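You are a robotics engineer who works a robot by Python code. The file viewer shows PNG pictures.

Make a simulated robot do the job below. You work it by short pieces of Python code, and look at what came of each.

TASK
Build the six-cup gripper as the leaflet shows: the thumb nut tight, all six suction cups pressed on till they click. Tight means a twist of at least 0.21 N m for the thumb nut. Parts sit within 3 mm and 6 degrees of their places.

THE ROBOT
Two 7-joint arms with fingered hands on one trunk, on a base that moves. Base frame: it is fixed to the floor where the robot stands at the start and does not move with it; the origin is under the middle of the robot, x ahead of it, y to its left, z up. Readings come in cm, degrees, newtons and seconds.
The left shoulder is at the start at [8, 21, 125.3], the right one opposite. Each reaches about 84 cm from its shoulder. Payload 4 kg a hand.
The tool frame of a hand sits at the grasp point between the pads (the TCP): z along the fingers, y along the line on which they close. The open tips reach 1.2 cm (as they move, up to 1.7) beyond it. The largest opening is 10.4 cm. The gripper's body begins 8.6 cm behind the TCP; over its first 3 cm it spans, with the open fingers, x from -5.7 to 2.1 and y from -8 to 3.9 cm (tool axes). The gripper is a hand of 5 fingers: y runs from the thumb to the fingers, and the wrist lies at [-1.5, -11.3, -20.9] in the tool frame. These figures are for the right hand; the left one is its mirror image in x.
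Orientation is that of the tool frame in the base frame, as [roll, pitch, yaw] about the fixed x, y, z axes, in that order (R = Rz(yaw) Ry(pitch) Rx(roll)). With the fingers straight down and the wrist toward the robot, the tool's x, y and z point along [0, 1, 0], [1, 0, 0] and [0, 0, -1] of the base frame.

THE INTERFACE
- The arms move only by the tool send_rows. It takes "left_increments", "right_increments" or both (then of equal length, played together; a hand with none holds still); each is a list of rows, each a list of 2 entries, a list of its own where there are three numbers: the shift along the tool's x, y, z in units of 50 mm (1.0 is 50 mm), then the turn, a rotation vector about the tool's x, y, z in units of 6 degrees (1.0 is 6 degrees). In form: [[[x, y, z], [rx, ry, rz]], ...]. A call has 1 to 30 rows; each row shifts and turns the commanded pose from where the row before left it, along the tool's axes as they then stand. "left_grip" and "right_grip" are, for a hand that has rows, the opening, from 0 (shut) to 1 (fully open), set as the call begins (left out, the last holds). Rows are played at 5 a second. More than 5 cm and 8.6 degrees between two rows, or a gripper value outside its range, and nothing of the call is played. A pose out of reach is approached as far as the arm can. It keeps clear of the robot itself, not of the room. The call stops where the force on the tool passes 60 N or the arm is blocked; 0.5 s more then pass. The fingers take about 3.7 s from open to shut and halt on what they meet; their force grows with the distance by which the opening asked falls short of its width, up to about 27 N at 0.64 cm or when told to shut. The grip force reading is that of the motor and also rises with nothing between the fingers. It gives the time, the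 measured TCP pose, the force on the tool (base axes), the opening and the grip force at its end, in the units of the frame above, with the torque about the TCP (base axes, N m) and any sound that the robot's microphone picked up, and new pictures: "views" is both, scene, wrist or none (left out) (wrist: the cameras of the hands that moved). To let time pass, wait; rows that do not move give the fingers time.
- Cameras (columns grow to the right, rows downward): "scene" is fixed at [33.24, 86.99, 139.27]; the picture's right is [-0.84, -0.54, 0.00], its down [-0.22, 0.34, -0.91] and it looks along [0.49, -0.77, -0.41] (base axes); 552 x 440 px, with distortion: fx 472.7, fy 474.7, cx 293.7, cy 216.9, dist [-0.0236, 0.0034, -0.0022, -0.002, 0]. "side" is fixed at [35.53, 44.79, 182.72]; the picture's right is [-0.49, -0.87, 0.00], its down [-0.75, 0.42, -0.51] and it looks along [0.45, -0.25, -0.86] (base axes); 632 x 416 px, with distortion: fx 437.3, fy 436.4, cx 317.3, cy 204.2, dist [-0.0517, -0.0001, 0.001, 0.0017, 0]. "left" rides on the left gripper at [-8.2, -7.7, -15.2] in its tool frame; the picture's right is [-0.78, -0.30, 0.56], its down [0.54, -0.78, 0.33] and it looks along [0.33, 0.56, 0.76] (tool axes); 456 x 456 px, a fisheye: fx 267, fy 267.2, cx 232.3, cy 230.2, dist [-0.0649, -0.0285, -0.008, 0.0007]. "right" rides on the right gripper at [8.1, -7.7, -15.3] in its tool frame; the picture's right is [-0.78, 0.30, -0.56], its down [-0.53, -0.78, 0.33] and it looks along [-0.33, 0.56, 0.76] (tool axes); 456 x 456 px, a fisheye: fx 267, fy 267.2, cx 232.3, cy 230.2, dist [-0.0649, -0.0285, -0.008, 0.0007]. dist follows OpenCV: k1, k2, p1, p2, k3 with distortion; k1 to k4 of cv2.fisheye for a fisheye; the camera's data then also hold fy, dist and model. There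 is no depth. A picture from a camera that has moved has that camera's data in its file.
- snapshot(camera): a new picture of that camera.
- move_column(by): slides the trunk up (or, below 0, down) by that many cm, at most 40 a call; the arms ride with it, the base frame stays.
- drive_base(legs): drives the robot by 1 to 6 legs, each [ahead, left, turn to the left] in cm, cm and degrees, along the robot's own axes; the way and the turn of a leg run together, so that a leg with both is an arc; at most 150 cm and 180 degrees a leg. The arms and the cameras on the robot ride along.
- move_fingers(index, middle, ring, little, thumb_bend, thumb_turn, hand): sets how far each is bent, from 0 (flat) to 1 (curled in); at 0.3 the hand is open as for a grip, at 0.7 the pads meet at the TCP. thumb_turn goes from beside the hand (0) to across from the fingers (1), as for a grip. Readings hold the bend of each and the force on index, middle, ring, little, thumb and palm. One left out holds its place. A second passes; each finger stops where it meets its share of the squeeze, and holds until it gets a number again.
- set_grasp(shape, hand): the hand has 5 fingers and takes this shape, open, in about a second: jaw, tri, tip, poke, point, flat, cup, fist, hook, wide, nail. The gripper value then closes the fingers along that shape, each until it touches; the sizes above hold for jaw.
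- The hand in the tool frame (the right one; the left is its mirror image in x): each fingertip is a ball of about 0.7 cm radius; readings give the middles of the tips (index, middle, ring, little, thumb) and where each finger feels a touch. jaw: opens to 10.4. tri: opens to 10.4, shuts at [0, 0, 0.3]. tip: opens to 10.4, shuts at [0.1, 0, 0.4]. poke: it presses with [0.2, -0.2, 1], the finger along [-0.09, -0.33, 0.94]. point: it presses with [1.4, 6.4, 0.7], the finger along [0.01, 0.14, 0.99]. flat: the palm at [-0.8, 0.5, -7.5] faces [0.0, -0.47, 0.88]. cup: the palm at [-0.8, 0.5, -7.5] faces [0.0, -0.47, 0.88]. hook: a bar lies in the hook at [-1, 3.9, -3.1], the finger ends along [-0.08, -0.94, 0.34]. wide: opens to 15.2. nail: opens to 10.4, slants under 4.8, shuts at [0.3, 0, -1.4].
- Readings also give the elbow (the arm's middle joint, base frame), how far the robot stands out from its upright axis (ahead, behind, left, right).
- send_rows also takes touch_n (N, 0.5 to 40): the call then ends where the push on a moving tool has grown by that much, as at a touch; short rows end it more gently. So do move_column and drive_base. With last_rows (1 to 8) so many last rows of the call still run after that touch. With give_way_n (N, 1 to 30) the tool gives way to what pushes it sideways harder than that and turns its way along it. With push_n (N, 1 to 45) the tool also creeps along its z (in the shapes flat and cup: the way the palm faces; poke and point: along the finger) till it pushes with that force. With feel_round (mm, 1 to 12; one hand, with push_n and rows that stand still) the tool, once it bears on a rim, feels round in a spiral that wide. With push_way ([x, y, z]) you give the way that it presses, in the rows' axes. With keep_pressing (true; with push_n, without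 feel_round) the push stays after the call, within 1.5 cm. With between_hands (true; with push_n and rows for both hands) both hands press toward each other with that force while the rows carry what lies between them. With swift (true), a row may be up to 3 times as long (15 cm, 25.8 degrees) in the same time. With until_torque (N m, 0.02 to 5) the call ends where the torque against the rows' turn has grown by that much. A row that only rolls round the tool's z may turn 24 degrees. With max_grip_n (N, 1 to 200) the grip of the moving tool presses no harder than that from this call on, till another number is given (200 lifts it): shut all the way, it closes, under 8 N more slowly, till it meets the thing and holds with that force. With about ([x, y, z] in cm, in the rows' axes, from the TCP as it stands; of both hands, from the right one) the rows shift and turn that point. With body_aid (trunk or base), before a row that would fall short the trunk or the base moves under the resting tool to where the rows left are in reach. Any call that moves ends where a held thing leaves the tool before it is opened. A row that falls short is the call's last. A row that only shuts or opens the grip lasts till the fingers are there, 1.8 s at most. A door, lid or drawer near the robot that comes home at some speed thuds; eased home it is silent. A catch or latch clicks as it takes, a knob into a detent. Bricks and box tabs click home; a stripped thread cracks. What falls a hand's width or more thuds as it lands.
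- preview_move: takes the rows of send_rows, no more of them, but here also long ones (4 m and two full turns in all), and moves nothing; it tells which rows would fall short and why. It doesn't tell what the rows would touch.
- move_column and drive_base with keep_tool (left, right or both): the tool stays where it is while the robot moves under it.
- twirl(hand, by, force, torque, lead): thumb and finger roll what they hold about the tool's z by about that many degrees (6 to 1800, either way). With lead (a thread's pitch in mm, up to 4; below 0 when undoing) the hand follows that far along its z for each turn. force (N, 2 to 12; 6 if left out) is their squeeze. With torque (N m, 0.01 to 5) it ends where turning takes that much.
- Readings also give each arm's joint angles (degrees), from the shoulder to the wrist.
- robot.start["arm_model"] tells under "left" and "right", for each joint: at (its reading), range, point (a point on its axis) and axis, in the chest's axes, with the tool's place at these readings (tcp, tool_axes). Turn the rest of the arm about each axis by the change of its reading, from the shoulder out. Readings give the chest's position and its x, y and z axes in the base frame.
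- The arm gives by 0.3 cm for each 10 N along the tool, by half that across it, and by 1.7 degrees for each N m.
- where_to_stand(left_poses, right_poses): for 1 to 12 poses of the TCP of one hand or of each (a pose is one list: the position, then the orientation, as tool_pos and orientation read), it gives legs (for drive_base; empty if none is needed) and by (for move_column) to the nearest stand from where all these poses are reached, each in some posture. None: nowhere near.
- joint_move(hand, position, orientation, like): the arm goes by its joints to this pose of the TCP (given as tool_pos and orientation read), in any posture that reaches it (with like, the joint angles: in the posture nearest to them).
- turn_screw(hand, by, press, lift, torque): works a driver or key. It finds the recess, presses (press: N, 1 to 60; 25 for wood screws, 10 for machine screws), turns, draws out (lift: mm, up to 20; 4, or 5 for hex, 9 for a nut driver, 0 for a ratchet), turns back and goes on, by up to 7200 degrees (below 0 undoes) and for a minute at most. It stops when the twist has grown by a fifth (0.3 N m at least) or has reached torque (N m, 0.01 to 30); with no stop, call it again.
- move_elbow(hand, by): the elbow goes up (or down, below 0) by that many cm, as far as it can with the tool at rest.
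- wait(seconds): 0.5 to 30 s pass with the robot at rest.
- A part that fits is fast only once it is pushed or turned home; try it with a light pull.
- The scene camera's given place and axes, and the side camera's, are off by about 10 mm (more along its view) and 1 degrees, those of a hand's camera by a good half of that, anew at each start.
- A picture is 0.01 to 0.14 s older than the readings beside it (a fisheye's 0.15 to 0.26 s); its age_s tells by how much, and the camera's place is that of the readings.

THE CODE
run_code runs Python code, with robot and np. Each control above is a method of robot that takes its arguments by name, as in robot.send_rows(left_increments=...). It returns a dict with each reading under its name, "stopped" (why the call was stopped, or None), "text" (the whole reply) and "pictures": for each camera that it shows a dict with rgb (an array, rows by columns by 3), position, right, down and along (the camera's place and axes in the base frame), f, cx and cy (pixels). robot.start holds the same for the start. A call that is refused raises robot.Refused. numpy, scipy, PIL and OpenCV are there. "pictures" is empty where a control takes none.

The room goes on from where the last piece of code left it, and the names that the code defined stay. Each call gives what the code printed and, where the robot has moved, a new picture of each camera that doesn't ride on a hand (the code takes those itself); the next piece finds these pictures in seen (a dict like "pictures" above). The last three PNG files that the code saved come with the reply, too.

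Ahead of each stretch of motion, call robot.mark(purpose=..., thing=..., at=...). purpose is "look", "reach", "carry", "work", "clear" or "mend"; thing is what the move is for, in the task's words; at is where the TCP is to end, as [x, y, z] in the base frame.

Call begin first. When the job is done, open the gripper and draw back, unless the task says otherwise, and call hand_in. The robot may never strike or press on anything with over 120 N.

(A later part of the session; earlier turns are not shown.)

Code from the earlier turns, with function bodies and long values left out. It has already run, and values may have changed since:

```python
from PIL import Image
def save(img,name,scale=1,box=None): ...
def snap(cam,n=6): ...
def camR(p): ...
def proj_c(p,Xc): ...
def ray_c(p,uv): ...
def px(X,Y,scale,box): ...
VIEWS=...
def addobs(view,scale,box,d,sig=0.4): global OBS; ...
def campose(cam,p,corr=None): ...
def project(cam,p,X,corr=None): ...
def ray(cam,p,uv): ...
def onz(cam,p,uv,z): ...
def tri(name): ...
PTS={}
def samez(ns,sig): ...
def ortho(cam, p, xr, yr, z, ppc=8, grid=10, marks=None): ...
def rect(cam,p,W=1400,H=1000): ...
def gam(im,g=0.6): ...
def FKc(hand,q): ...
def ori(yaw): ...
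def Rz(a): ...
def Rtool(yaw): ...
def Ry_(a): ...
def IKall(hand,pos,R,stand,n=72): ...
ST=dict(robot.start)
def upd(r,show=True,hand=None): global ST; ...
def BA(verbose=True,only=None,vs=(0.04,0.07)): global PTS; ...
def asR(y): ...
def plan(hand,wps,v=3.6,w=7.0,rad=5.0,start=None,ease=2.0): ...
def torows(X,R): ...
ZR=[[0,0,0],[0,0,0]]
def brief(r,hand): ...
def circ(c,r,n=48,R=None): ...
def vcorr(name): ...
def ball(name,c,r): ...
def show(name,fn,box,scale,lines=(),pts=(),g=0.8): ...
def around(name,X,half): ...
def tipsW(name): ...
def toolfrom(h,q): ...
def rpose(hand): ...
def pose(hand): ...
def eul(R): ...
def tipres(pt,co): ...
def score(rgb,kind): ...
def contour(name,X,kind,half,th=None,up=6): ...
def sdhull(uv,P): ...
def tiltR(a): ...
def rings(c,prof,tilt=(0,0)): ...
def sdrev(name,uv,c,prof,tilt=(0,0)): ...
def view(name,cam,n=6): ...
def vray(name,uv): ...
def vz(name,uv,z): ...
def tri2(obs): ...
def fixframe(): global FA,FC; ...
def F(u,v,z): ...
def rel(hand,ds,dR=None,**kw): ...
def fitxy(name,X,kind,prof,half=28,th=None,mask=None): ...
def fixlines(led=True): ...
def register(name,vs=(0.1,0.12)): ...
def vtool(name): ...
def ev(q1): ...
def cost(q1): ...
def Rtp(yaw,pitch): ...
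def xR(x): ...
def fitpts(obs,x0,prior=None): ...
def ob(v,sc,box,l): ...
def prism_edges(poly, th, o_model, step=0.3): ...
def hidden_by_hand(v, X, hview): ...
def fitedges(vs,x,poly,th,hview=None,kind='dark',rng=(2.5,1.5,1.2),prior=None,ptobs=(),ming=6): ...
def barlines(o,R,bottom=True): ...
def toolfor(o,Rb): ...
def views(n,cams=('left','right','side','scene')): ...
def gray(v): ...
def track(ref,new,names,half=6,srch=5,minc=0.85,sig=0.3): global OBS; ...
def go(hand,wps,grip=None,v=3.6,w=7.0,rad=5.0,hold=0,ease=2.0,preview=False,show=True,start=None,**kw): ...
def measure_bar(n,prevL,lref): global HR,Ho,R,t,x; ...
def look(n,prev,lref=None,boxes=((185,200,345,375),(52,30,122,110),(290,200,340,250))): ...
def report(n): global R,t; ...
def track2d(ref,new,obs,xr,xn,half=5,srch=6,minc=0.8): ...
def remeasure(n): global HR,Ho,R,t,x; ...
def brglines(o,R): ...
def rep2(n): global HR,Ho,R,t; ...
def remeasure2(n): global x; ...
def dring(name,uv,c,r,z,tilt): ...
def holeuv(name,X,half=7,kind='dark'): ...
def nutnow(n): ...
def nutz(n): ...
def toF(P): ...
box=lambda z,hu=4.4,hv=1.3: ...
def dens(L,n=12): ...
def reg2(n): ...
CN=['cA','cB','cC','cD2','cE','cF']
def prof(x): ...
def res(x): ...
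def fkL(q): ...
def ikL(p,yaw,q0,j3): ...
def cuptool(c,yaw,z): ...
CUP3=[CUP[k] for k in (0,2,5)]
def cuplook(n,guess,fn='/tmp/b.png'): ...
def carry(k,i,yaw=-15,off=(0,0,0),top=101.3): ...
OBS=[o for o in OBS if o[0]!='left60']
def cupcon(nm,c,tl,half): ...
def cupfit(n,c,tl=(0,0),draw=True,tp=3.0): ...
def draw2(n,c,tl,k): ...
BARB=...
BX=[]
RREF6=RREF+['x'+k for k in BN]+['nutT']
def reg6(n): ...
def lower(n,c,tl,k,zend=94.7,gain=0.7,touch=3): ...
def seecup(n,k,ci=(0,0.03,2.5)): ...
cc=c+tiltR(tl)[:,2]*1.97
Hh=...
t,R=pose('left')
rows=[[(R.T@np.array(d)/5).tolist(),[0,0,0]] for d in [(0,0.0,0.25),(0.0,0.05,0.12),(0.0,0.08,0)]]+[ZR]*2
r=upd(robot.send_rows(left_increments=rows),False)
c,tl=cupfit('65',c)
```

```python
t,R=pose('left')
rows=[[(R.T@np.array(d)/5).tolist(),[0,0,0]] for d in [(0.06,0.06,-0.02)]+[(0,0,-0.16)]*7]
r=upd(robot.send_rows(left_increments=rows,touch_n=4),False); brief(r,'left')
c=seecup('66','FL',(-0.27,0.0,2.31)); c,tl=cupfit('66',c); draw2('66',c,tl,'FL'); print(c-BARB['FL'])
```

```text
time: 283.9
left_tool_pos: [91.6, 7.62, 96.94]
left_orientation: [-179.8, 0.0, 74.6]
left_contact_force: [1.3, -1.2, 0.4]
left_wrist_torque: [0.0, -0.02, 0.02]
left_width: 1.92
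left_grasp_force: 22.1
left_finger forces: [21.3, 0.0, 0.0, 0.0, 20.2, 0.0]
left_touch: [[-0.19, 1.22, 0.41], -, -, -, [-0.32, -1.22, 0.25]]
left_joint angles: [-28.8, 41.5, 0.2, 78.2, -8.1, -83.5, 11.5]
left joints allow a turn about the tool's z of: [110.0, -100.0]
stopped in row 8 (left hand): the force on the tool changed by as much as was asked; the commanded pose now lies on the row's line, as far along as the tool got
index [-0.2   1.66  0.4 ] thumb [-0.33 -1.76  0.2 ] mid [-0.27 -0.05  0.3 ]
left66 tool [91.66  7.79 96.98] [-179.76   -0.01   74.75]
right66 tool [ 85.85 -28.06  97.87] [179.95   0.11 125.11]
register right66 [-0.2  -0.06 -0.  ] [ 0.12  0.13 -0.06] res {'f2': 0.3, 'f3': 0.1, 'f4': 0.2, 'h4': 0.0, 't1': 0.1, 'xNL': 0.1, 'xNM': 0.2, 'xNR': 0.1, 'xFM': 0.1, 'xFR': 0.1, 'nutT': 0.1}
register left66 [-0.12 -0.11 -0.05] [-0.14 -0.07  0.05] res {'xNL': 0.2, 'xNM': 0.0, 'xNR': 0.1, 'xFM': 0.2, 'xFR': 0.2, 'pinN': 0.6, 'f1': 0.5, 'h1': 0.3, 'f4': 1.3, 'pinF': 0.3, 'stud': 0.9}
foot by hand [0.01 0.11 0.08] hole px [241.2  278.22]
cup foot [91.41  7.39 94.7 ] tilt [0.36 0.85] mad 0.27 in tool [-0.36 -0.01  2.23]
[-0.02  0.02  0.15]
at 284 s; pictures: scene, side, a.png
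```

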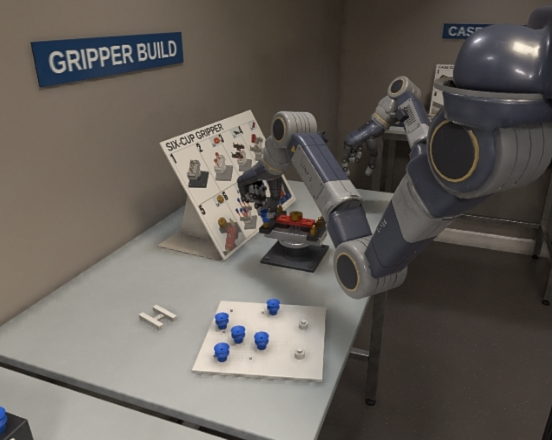

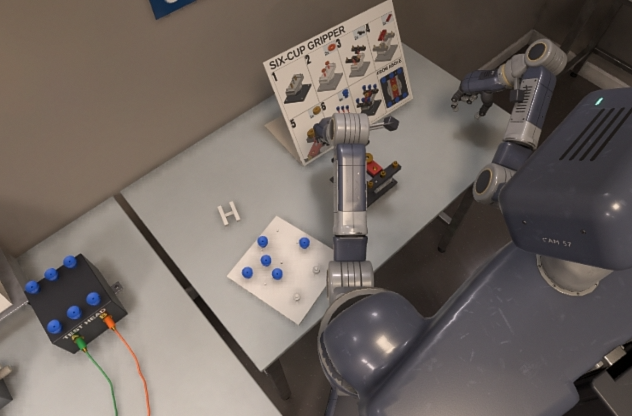

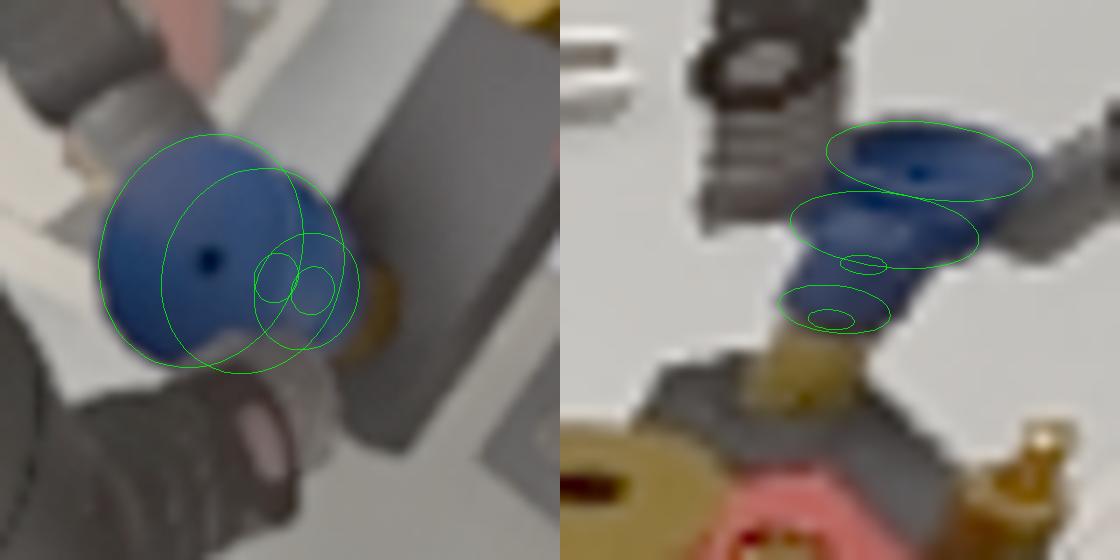

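```python
r=upd(robot.send_rows(left_increments=[ZR]*6,push_n=16),False); brief(r,'left')
c=seecup('67','FL',(-0.36,0.0,2.2)); c,tl=cupfit('67',c); draw2('67',c,tl,'FL'); print(c-BARB['FL'])
```

```text
time: 285.2
left_tool_pos: [91.68, 7.72, 96.76]
left_orientation: [179.5, 0.1, 74.6]
left_contact_force: [-2.1, 0.5, 16.2]
left_mean force: [-0.62, -0.99, 11.27]
left_wrist_torque: [-0.06, 0.02, -0.01]
left_width: 1.94
left_grasp_force: 22.4
left_finger forces: [21.2, 0.0, 0.0, 0.0, 23.0, 0.0]
left_touch: [[-0.24, 1.15, 0.41], -, -, -, [-0.33, -1.21, 0.26]]
left_joint angles: [-28.7, 41.0, 0.2, 77.9, -8.1, -82.1, 11.7]
left joints allow a turn about the tool's z of: [110.0, -100.0]
heard: snap
index [-0.21  1.51  0.44] thumb [-0.33 -1.76  0.2 ] mid [-0.27 -0.12  0.32]
left67 tool [91.65  7.76 96.77] [179.55   0.17  74.7 ]
right67 tool [ 85.77 -28.04  97.91] [179.93   0.06 125.28]
register right67 [-0.22  0.01  0.  ] [ 0.05  0.25 -0.04] res {'f2': 0.4, 'f3': 0.1, 'f4': 0.3, 'h4': 0.1, 't1': 0.1, 'xNL': 0.1, 'xNM': 0.2, 'xNR': 0.1, 'xFM': 0.1, 'xFR': 0.1, 'nutT': 0.0}
register left67 [-0.09 -0.13 -0.06] [-0.15 -0.06 -0.02] res {'xNL': 0.1, 'xNM': 0.0, 'xNR': 0.2, 'xFM': 0.3, 'xFR': 0.4, 'pinN': 0.7, 'f1': 0.5, 'h1': 0.6, 'f4': 1.9, 'pinF': 0.4, 'stud': 1.0}
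foot by hand [ 0.02 -0.05 -0.04] hole px [240.28 278.49]
cup foot [91.56  7.5  94.46] tilt [ 3.73 -1.55] mad 0.33 in tool [-0.16  0.05  2.25]
[ 0.13  0.13 -0.09]
at 285 s; pictures: scene, side, a.png
```

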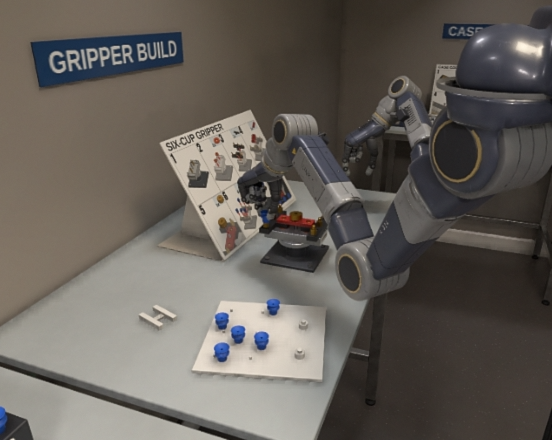

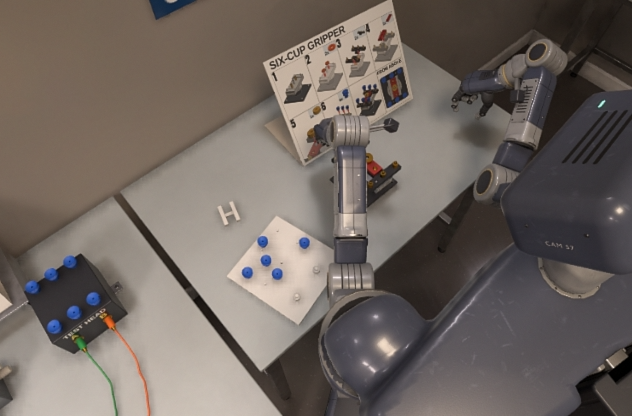

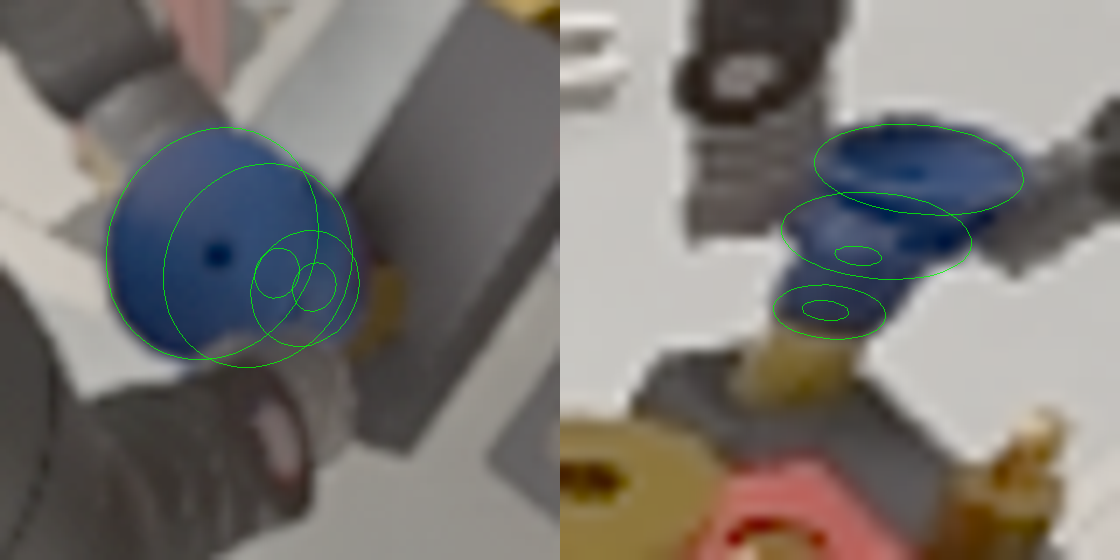

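```python
rows=[[[0,0,-d/5],[0,0,0]] for d in [0.35,0.3,0.15]]+[ZR]*2
r=upd(robot.send_rows(left_increments=rows),False); brief(r,'left')
```

```text
time: 286.3
left_tool_pos: [91.56, 7.67, 96.79]
left_orientation: [-179.8, 0.2, 74.6]
left_contact_force: [-0.5, -1.7, 5.7]
left_mean force: [-0.59, -1.1, 4.94]
left_wrist_torque: [-0.01, -0.04, 0.01]
left_width: 1.93
left_grasp_force: 22.0
left_finger forces: [21.3, 0.0, 0.0, 0.0, 20.8, 0.1]
left_touch: [[-0.16, 1.16, 0.36], -, -, -, [-0.35, -1.19, 0.2]]
left_joint angles: [-28.7, 41.4, 0.2, 78.0, -7.9, -83.0, 11.6]
left joints allow a turn about the tool's z of: [110.0, -100.0]
index [-0.21  1.51  0.44] thumb [-0.33 -1.76  0.2 ] mid [-0.27 -0.12  0.32]
at 286 s; pictures: scene, side
```

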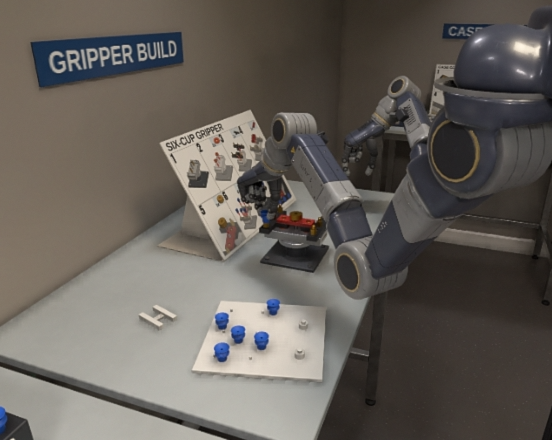

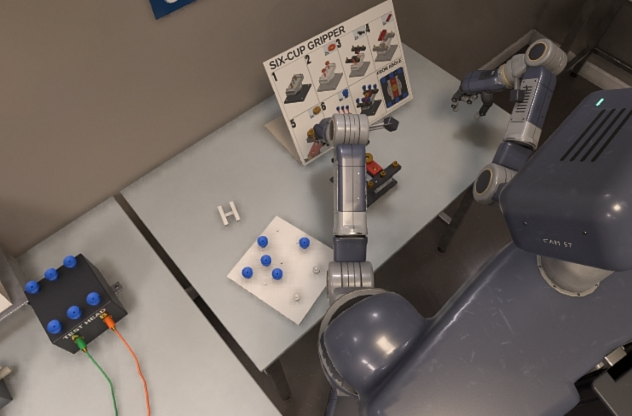

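```python
rows=[[[0,0,-d/5],[0,0,0]] for d in [0.3,0.2,0.1]]+[ZR]*2
r=upd(robot.send_rows(left_increments=rows),False); brief(r,'left')
views('68',('scene',))
show('scene68','/tmp/b.png',(205,285,315,375),7,g=0.7,pts=[PTS[c] for c in CN[1:]])
```

```text
time: 287.4
left_tool_pos: [91.61, 7.66, 96.81]
left_orientation: [-179.5, 0.1, 74.6]
left_contact_force: [1.3, -3.7, -5.4]
left_mean force: [0.78, -2.55, -5.32]
left_wrist_torque: [-0.02, -0.09, 0.0]
left_width: 1.92
left_grasp_force: 22.2
left_finger forces: [20.4, 0.0, 0.0, 0.1, 18.7, 0.0]
left_touch: [[-0.19, 1.36, 0.37], -, -, -, [-0.31, -1.27, 0.15]]
left_joint angles: [-28.7, 41.5, 0.2, 78.2, -7.9, -83.7, 11.5]
left joints allow a turn about the tool's z of: [110.0, -100.0]
index [-0.21  1.51  0.44] thumb [-0.33 -1.76  0.2 ] mid [-0.27 -0.12  0.32]
at 287 s; pictures: scene, side, b.png
```

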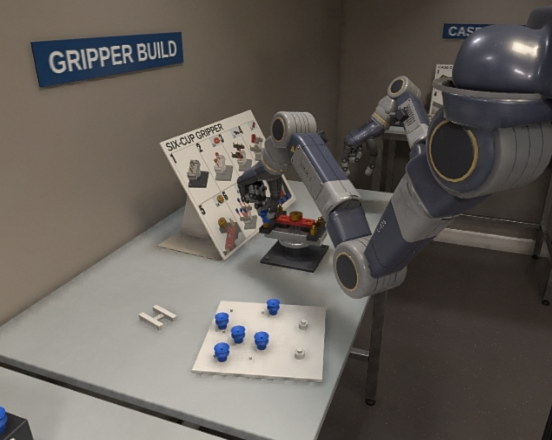

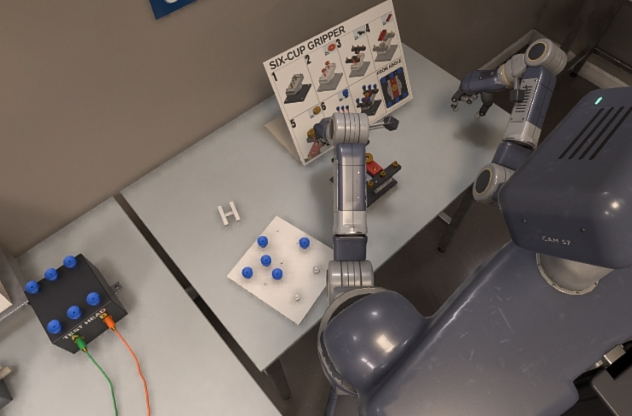

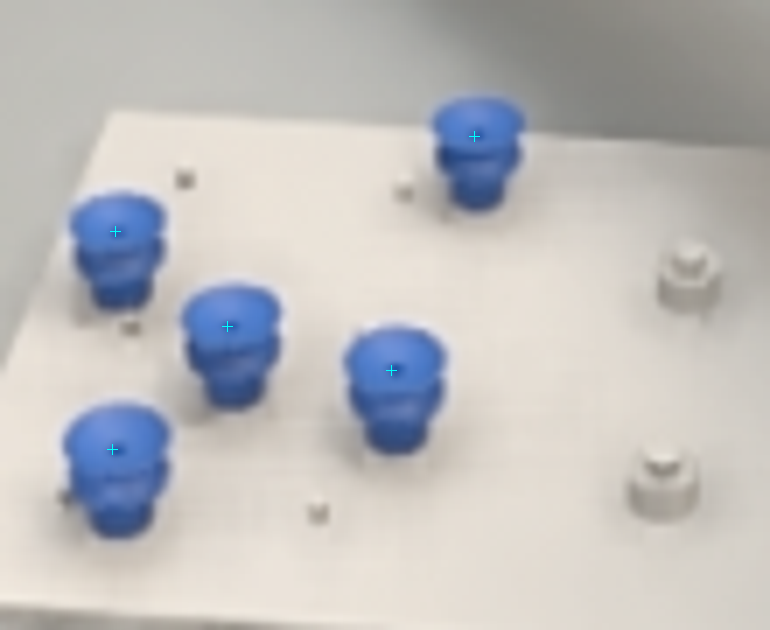

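```python
def nextcup(i,name,yaw,n):
    t,R=pose('left')
    robot.mark(purpose='clear',thing='suction cup %d'%(i-1),at=(t+[0,0,3]).round(1).tolist())
    r=upd(robot.send_rows(left_increments=[ZR]*2,left_grip=0.36),False); print('width',ST['left_width'],ST['left_finger forces'],r.get('heard'))
    assert ST['left_width']>3.3
    t,R=pose('left'); tg=cuptool(PTS[name],yaw,90.4)
    robot.mark(purpose='reach',thing='suction cup %d'%i,at=cuptool(PTS[name],yaw,87.9).round(1).tolist())
    d=(tg-t)[:2]; mid=np.r_[t[:2]+d*(16-t[1])/d[1],101.3]
    r=go('left',[(np.r_[t[:2],101.8],None),(mid,yaw),(tg+[0,0,4.5],yaw),(tg,yaw)],rad=3.5,v=3.3,ease=3,hold=1)
    return cuplook(n,PTS[name])
CB=nextcup(2,'cD2',-15,'69')
view('right69','right'); track('right61','right69',RREF6,srch=3,minc=0.88); register('right69',(0.3,0.3))
show('right69','/tmp/a.png',(42,0,182,100),7,lines=rings(BARB['FL'],CUP3))
```

```text
width 3.68 [0.0, 0.0, 0.0, 0.1, 0.1, 0.0] None
time: 292.8
left_tool_pos: [77.36, 25.31, 90.68]
left_orientation: [-179.9, 0.1, 75.1]
left_contact_force: [0.7, 0.9, 0.3]
left_wrist_torque: [0.0, 0.0, -0.03]
left_width: 3.68
left_grasp_force: 0.0
left_finger forces: [0.1, 0.1, 0.0, 0.0, 0.1, 0.0]
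left_joint angles: [-15.7, 2.0, 7.7, 117.2, 4.0, -82.4, -6.2]
left joints allow a turn about the tool's z of: [220.0, -80.0]
index [0.03 2.62 0.35] thumb [-0.08 -2.68  0.26] mid [-0.03 -0.03  0.3 ]
left69 tool [77.51 25.35 90.56] [-179.96    0.12   75.28]
fit [77.25 24.84 -0.28] mad 0.25344309689184713
cup foot in tool [-0.56 -0.11  5.09]
right69 tool [ 85.85 -28.07  97.94] [179.93   0.08 125.24]
register right69 [-0.16 -0.01 -0.04] [ 0.05  0.11 -0.01] res {'f2': 0.3, 'f3': 0.1, 'f4': 0.3, 'h4': 0.2, 't1': 0.1, 'xNL': 0.1, 'xNM': 0.2, 'xNR': 0.1, 'xFM': 0.1, 'xFR': 0.1, 'nutT': 0.1}
at 293 s; pictures: scene, side, b.png, a.png
```

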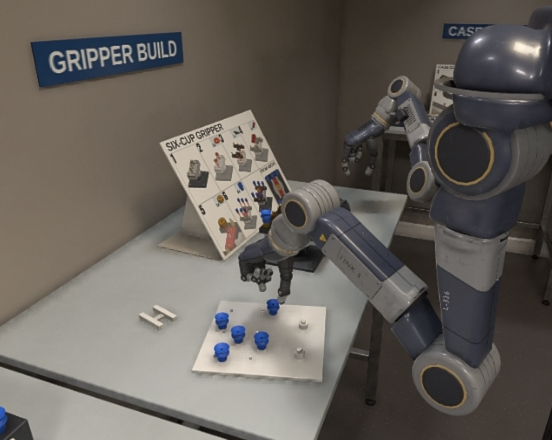

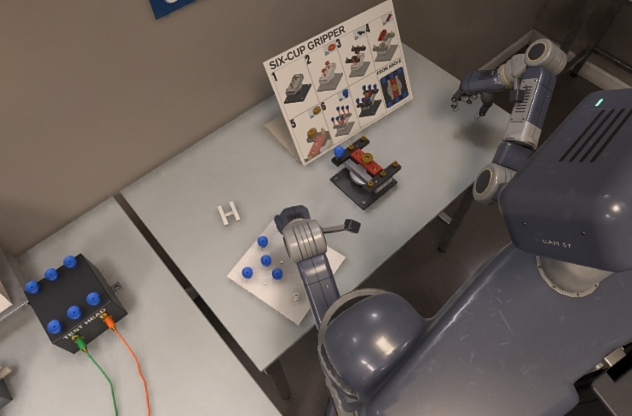

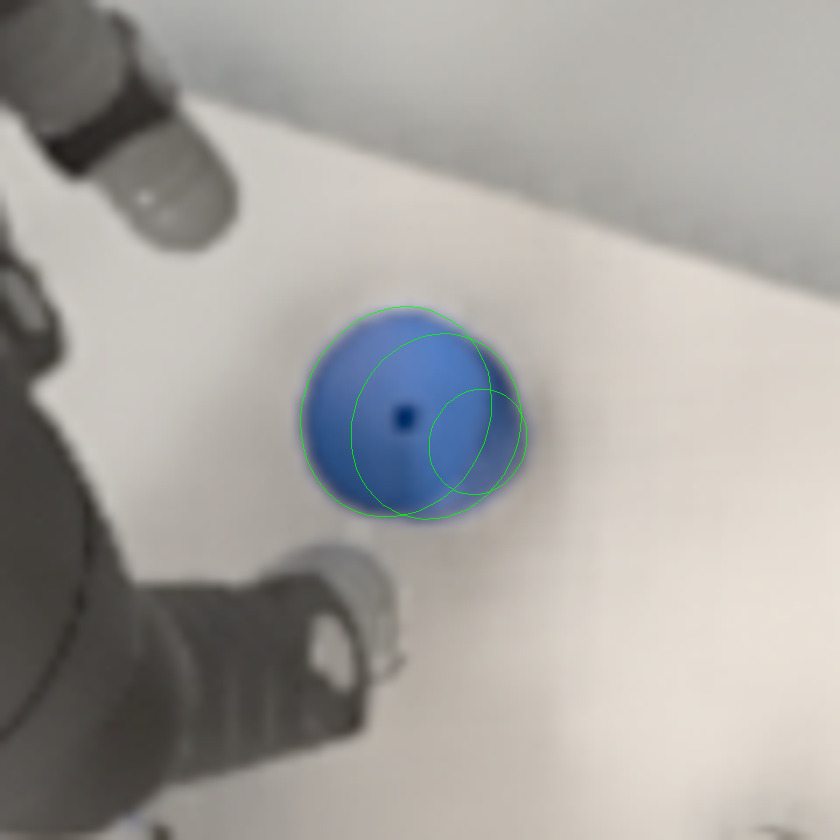

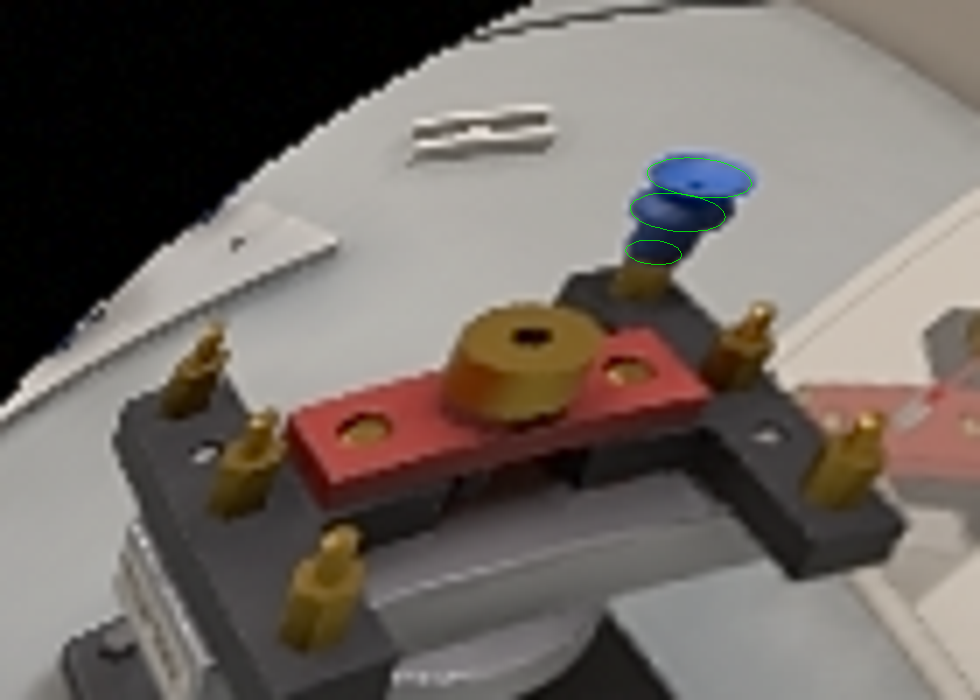

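```python
def cupdown(n0,n,CB,name,yaw):
    c=0.7*CB+0.3*np.r_[PTS[name][:2],85.47]
    go('left',[(cuptool(c,yaw,89.6),yaw),(cuptool(c,yaw,87.9),yaw)],v=0.7,rad=0.4,touch_n=3,start=vtool('left'+n0))
    return cuplook(n,CB)
CB=cupdown('69','70',CB,'cD2',-15)
```

```text
time: 294.5
left_tool_pos: [77.51, 24.87, 88.0]
left_orientation: [179.7, -0.3, 74.6]
left_contact_force: [-0.8, 0.5, 0.5]
left_wrist_torque: [-0.04, 0.02, -0.01]
left_width: 3.68
left_grasp_force: 0.1
left_finger forces: [0.0, 0.0, 0.1, 0.1, 0.0, 0.0]
left_joint angles: [-16.4, -1.3, 6.9, 114.3, 3.5, -75.9, -5.6]
left joints allow a turn about the tool's z of: [210.0, -210.0]
index [0.03 2.62 0.35] thumb [-0.08 -2.68  0.26] mid [-0.03 -0.03  0.3 ]
left70 tool [77.39 24.7  88.03] [179.88  -0.35  74.67]
fit [77.47 24.82  0.22] mad 0.2826581939861228
cup foot in tool [0.12 0.04 2.56]
at 295 s; pictures: scene, side, b.png
```

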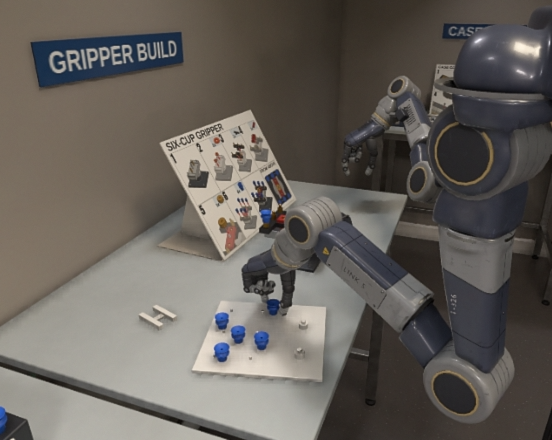

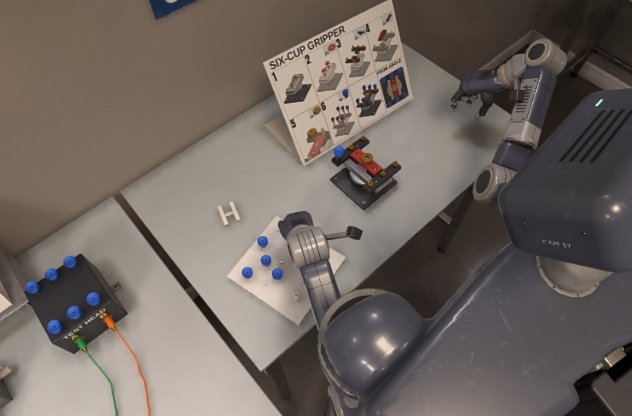

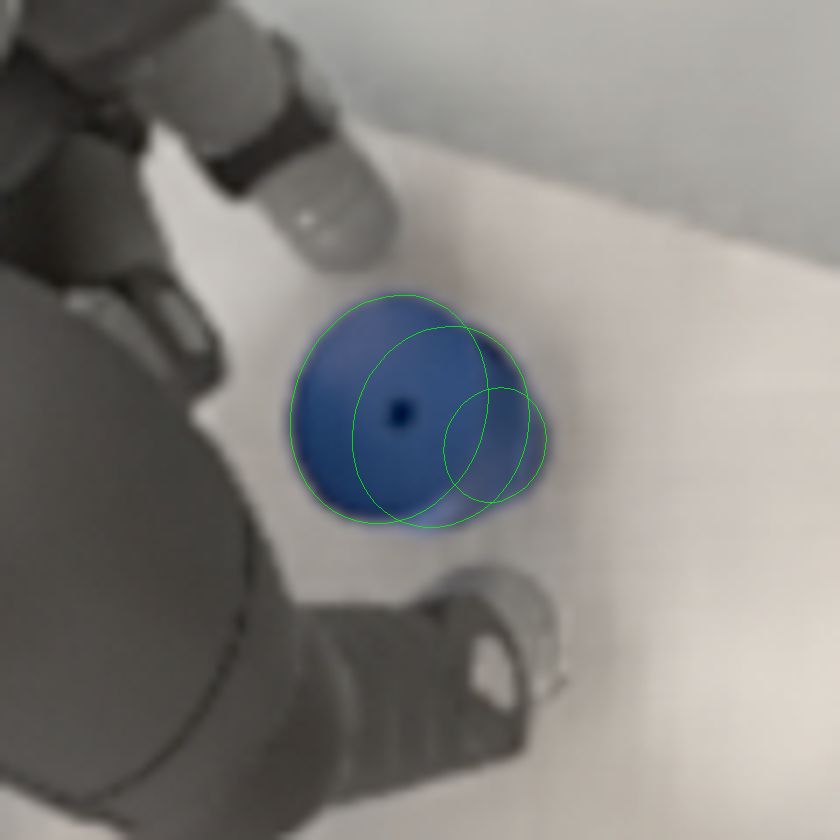

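```python
def cupclose(n0,n,CB):
    t,R=vtool('left'+n0); ci=R.T@(CB-t); dx=ci[0]+0.06; dy=ci[1]-0.0
    d=[dx/5 if abs(dx)>0.07 else 0,dy/5 if abs(dy)>0.15 else 0,0]
    r=upd(robot.send_rows(left_increments=[[d,[0,0,0]]]+[ZR]*4,left_grip=0.0,max_grip_n=18),False); brief(r,'left')
    c=cuplook(n,CB); t,R=vtool('left'+n); return R.T@(c-t),holeuv('left'+n,c+[0,0,1.97],5)
def carry(k,i,yaw=-15,off=(0,0,0),top=101.3):
    t,R=pose('left'); tg=cuptool(BARB[k],yaw,98.6)+off
    robot.mark(purpose='carry',thing='suction cup %d'%i,at=cuptool(BARB[k],yaw,97.0).round(1).tolist())
    d=(tg-t)[:2]; mid=np.r_[t[:2]+d*(16-t[1])/d[1],top+0.3]
    wps=[(t+[0,0,7],None),(mid,yaw),(np.r_[tg[:2],top+0.5],yaw),(tg,yaw)]
    return go('left',wps,rad=3.5,v=3.2,ease=3,hold=2)
ci,h0=cupclose('70','71',CB)
if min(ST['left_finger forces'][0],ST['left_finger forces'][4])>8 and abs(ci[0])<0.3:
    r=carry('NL',2,off=(0.1,0.2,0))
    c=seecup('72','NL',ci); print('hole px on tray',h0); c,tl=cupfit('72',c); draw2('72',c,tl,'NL'); print(c-BARB['NL'])
```

```text
time: 296.0
left_tool_pos: [77.36, 24.87, 88.01]
left_orientation: [179.7, -0.3, 74.7]
left_contact_force: [0.3, 0.1, -0.2]
left_mean force: [-0.16, -0.11, 0.09]
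left_wrist_torque: [0.02, -0.02, 0.02]
left_width: 1.88
left_grasp_force: 17.5
left_finger forces: [16.0, 0.0, 0.0, 0.1, 15.9, 0.0]
left_touch: [[-0.14, 1.15, 0.38], -, -, -, [0.08, -1.3, 0.29]]
left_joint angles: [-16.2, -1.3, 7.1, 114.3, 3.7, -75.9, -6.0]
left joints allow a turn about the tool's z of: [210.0, -210.0]
index [-0.01  1.47  0.32] thumb [-0.03 -1.8   0.17] mid [-0.02 -0.17  0.24]
left71 tool [77.38 25.13 87.99] [179.77  -0.4   74.61]
fit [77.45 25.23  0.55] mad 0.13130803588757445
cup foot in tool [0.1  0.03 2.52]
time: 299.1
left_tool_pos: [80.77, 4.89, 98.54]
left_orientation: [179.7, 0.2, 75.2]
left_contact_force: [0.5, -0.8, 0.4]
left_mean force: [-0.14, 0.28, 0.23]
left_wrist_torque: [0.0, 0.0, 0.01]
left_width: 1.86
left_grasp_force: 18.1
left_finger forces: [16.1, 0.0, 0.0, 0.1, 16.1, 0.1]
left_touch: [[-0.08, 1.11, 0.43], -, -, -, [0.12, -1.29, 0.26]]
left_joint angles: [-36.0, 32.5, -6.7, 97.4, -12.8, -95.7, 22.8]
left joints allow a turn about the tool's z of: [170.0, -150.0]
index [-0.15  1.37  0.43] thumb [-0.01 -1.63  0.17] mid [-0.08 -0.13  0.3 ]
left72 tool [80.88  4.73 98.58] [179.77   0.27  75.26]
right72 tool [ 85.85 -28.11  97.91] [179.92   0.05 125.24]
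register right72 [-0.19  0.05 -0.03] [ 0.04  0.17 -0.02] res {'f2': 0.2, 'f3': 0.1, 'f4': 0.2, 'h4': 0.2, 'xNL': 0.1, 'xNR': 0.1, 'xFM': 0.0, 'xFR': 0.1, 'nutT': 0.1}
register left72 [-0.14  0.09 -0.05] [ 0.01 -0.07 -0.06] res {'xNM': 0.2, 'pinF': 0.9, 'stud': 1.5}
foot by hand [0.3  0.08 1.47] hole px [238.72 280.84]
hole px on tray [238.4  280.86]
cup foot [80.84  4.88 96.06] tilt [-0.26  0.19] mad 0.21 in tool [0.07 0.06 2.48]
[0.33 0.05 1.51]
at 299 s; pictures: scene, side, b.png, a.png
```

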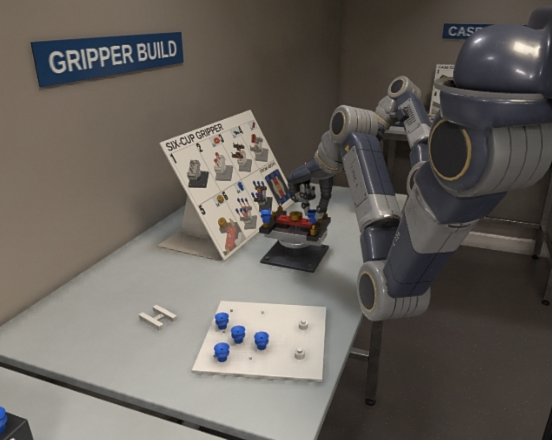

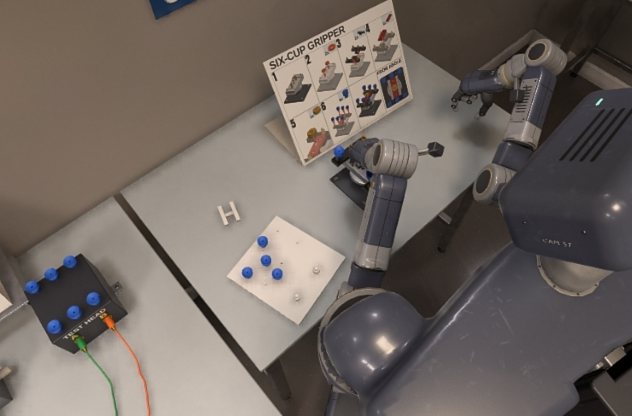

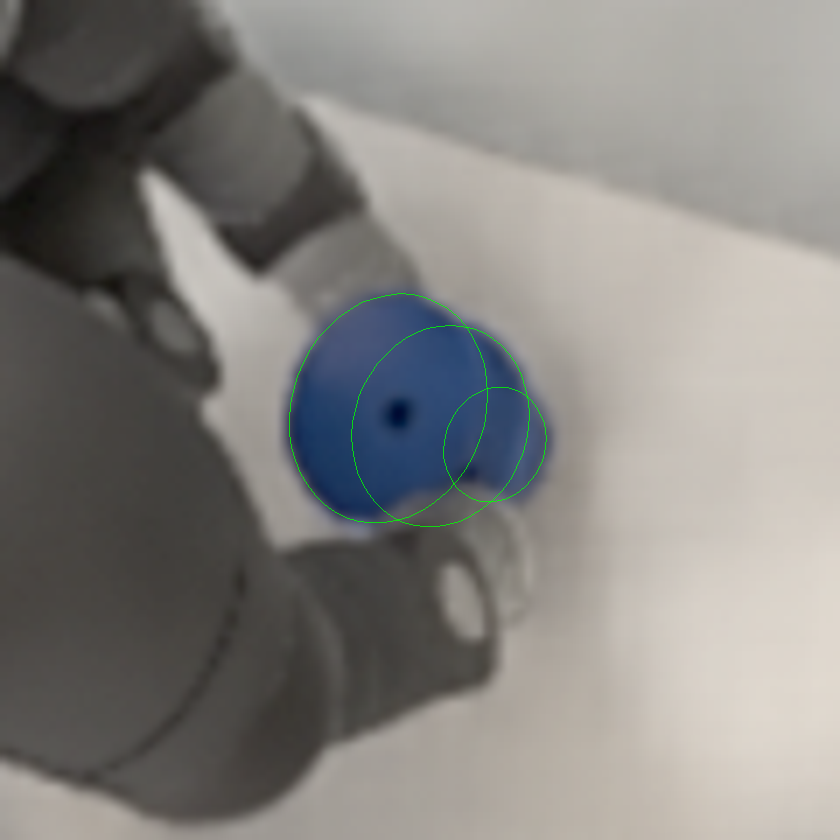

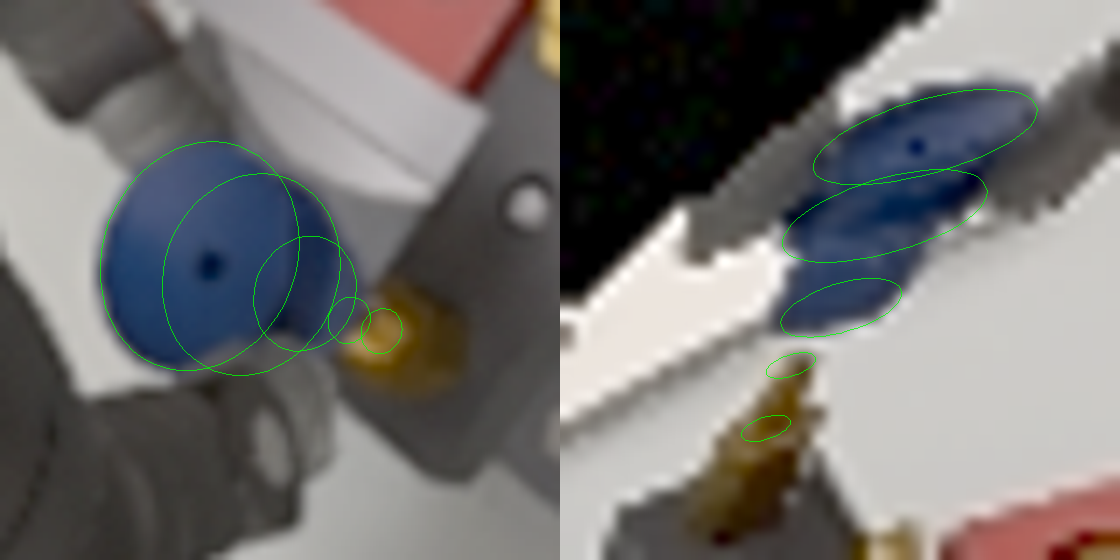

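```python
def tiles(nm,names,h=14,fn='/tmp/a.png'):
    global BX,TN
    BX=[]; TN=list(names); W=Image.new('RGB',(280*4,280*((len(names)+3)//4)))
    for i,k in enumerate(names):
        b=around(nm,PTS[k],h); BX.append(b); L=[circ(PTS[k],0.72,49)] if k[0]=='x' else []
        W.paste(show(nm,None,b,140/h,g=0.5,lines=L,pts=[PTS[k]]),(280*(i%4),280*(i//4)))
    W.save(fn)
tiles('left72',['xNL','xNM','xNR','pinN','xFM','xFR','pinF','nutT'])
show('left72','/tmp/b.png',(110,80,400,370),3,g=0.7)
```

```text
at 299 s; pictures: a.png, b.png
```

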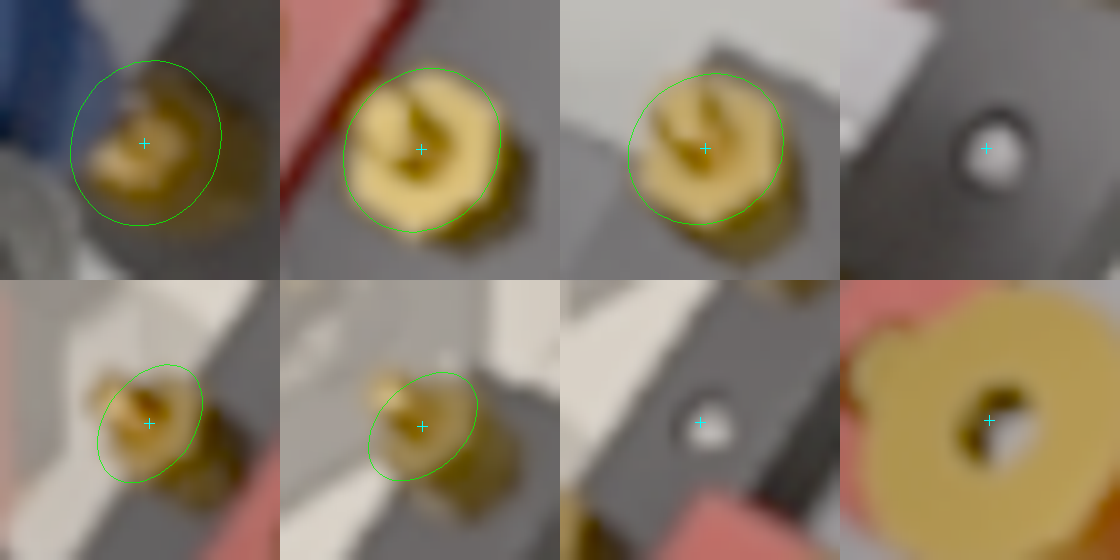

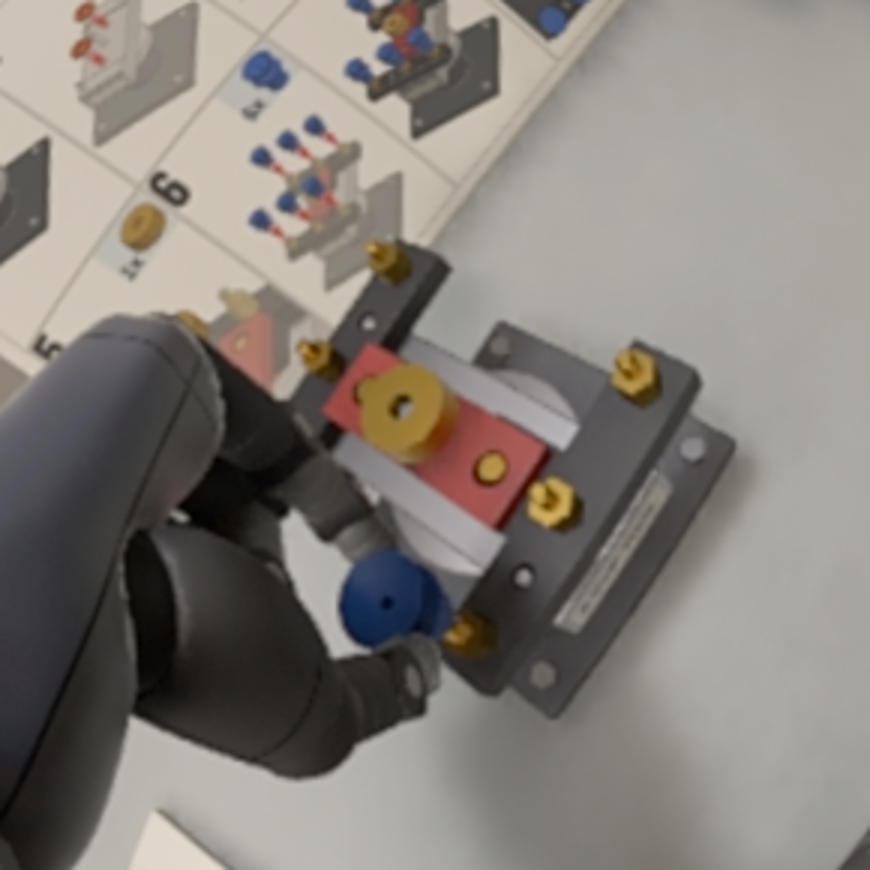

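```python
OBS=[o for o in OBS if o[0]!='left72']
for k,(a,b) in {'xNM':(141,149),'xNR':(147,148),'pinN':(151,152),'xFM':(150,145),'xFR':(143,147),'pinF':(144,144),'nutT':(154,143)}.items(): OBS.append(('left72',k,np.array(px(a,b,10,BX[TN.index(k)])),0.3))
register('left72',(0.2,0.15))
for k in ['h2','h3','h4','f2','f3','f4','poN']: OBS.append(('left72',k,project(*VIEWS['left72'],PTS[k],vcorr('left72'))[0],0.5))
LR='left72'
def reg6(n):
    views(n,('left','right'))
    track('right61','right'+n,RREF6,srch=3,minc=0.88); register('right'+n,(0.3,0.3))
    track(LR,'left'+n,[o[1] for o in OBS if o[0]==LR],half=8,srch=6,minc=0.8); register('left'+n,(0.2,0.15))
c=seecup('73','NL',ci); c2,tl=cupfit('73',c); print(c2-BARB['NL'])
def wrows(ds):
    t,R=pose('left'); return [[(R.T@np.array(d,float)/5).tolist(),[0,0,0]] for d in ds]
e=BARB['NL']-(c+c2)/2
r=upd(robot.send_rows(left_increments=wrows([(e[0]/2,e[1]/2,-0.18)]*2)+[ZR]*2),False); brief(r,'left')
c=seecup('74','NL',ci); c2,tl=cupfit('74',c); draw2('74',c2,tl,'NL'); print(c2-BARB['NL'])
```

```text
register left72 [-0.11  0.09 -0.02] [-0.01 -0.05  0.02] res {'xNM': 0.4, 'xNR': 0.1, 'pinN': 0.3, 'xFM': 0.1, 'xFR': 0.1, 'pinF': 0.2, 'nutT': 0.2}
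left73 tool [80.88  4.73 98.58] [179.77   0.27  75.26]
right73 tool [ 85.85 -28.11  97.91] [179.92   0.05 125.24]
register right73 [-0.19  0.05 -0.03] [ 0.04  0.17 -0.02] res {'f2': 0.2, 'f3': 0.1, 'f4': 0.2, 'h4': 0.2, 'xNL': 0.1, 'xNR': 0.1, 'xFM': 0.0, 'xFR': 0.1, 'nutT': 0.1}
register left73 [-0.11  0.09 -0.01] [-0.01 -0.05  0.02] res {'xNM': 0.4, 'xNR': 0.2, 'pinN': 0.3, 'xFM': 0.1, 'xFR': 0.1, 'pinF': 0.3, 'nutT': 0.2, 'h2': 0.0, 'h3': 0.0, 'h4': 0.0, 'f2': 0.0, 'f3': 0.0, 'f4': 0.0, 'poN': 0.0}
foot by hand [0.32 0.09 1.51] hole px [238.7  280.83]
cup foot [80.87  4.88 96.07] tilt [-0.51  0.54] mad 0.21 in tool [0.08 0.07 2.51]
[0.36 0.06 1.52]
time: 300.0
left_tool_pos: [80.32, 4.84, 98.24]
left_orientation: [179.7, 0.2, 75.2]
left_contact_force: [1.0, -0.3, 0.6]
left_mean force: [-0.14, 0.13, -0.13]
left_wrist_torque: [0.02, 0.02, 0.01]
left_width: 1.83
left_grasp_force: 18.7
left_finger forces: [16.1, 0.0, 0.0, 0.0, 16.1, 0.1]
left_touch: [[-0.11, 1.11, 0.39], -, -, -, [0.02, -1.27, 0.32]]
left_joint angles: [-36.2, 31.6, -6.8, 98.0, -13.0, -95.5, 23.1]
left joints allow a turn about the tool's z of: [200.0, -150.0]
index [-0.15  1.37  0.43] thumb [-0.01 -1.63  0.17] mid [-0.08 -0.13  0.3 ]
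left74 tool [80.48  4.93 98.26] [179.86   0.22  75.3 ]
right74 tool [ 85.85 -28.1   97.93] [179.92   0.07 125.24]
register right74 [-0.18 -0.02 -0.03] [ 0.05  0.12 -0.01] res {'f2': 0.2, 'f3': 0.1, 'f4': 0.3, 'h4': 0.3, 'xNL': 0.2, 'xNM': 0.2, 'xNR': 0.0, 'xFM': 0.1, 'xFR': 0.1, 'nutT': 0.1}
register left74 [-0.2  -0.09 -0.04] [ 0.09 -0.04  0.05] res {'xNM': 0.4, 'xNR': 0.3, 'pinN': 0.5, 'xFM': 0.1, 'xFR': 0.4, 'pinF': 0.5, 'nutT': 0.1, 'h2': 0.2, 'h3': 0.5, 'h4': 0.1, 'f2': 0.3, 'f3': 0.1, 'f4': 0.1, 'poN': 0.2}
foot by hand [-0.15  0.08  1.16] hole px [238.88 280.69]
cup foot [80.37  4.88 95.77] tilt [1.37 0.09] mad 0.16 in tool [0.07 0.04 2.46]
[-0.14  0.05  1.22]
at 300 s; pictures: scene, side, a.png
```

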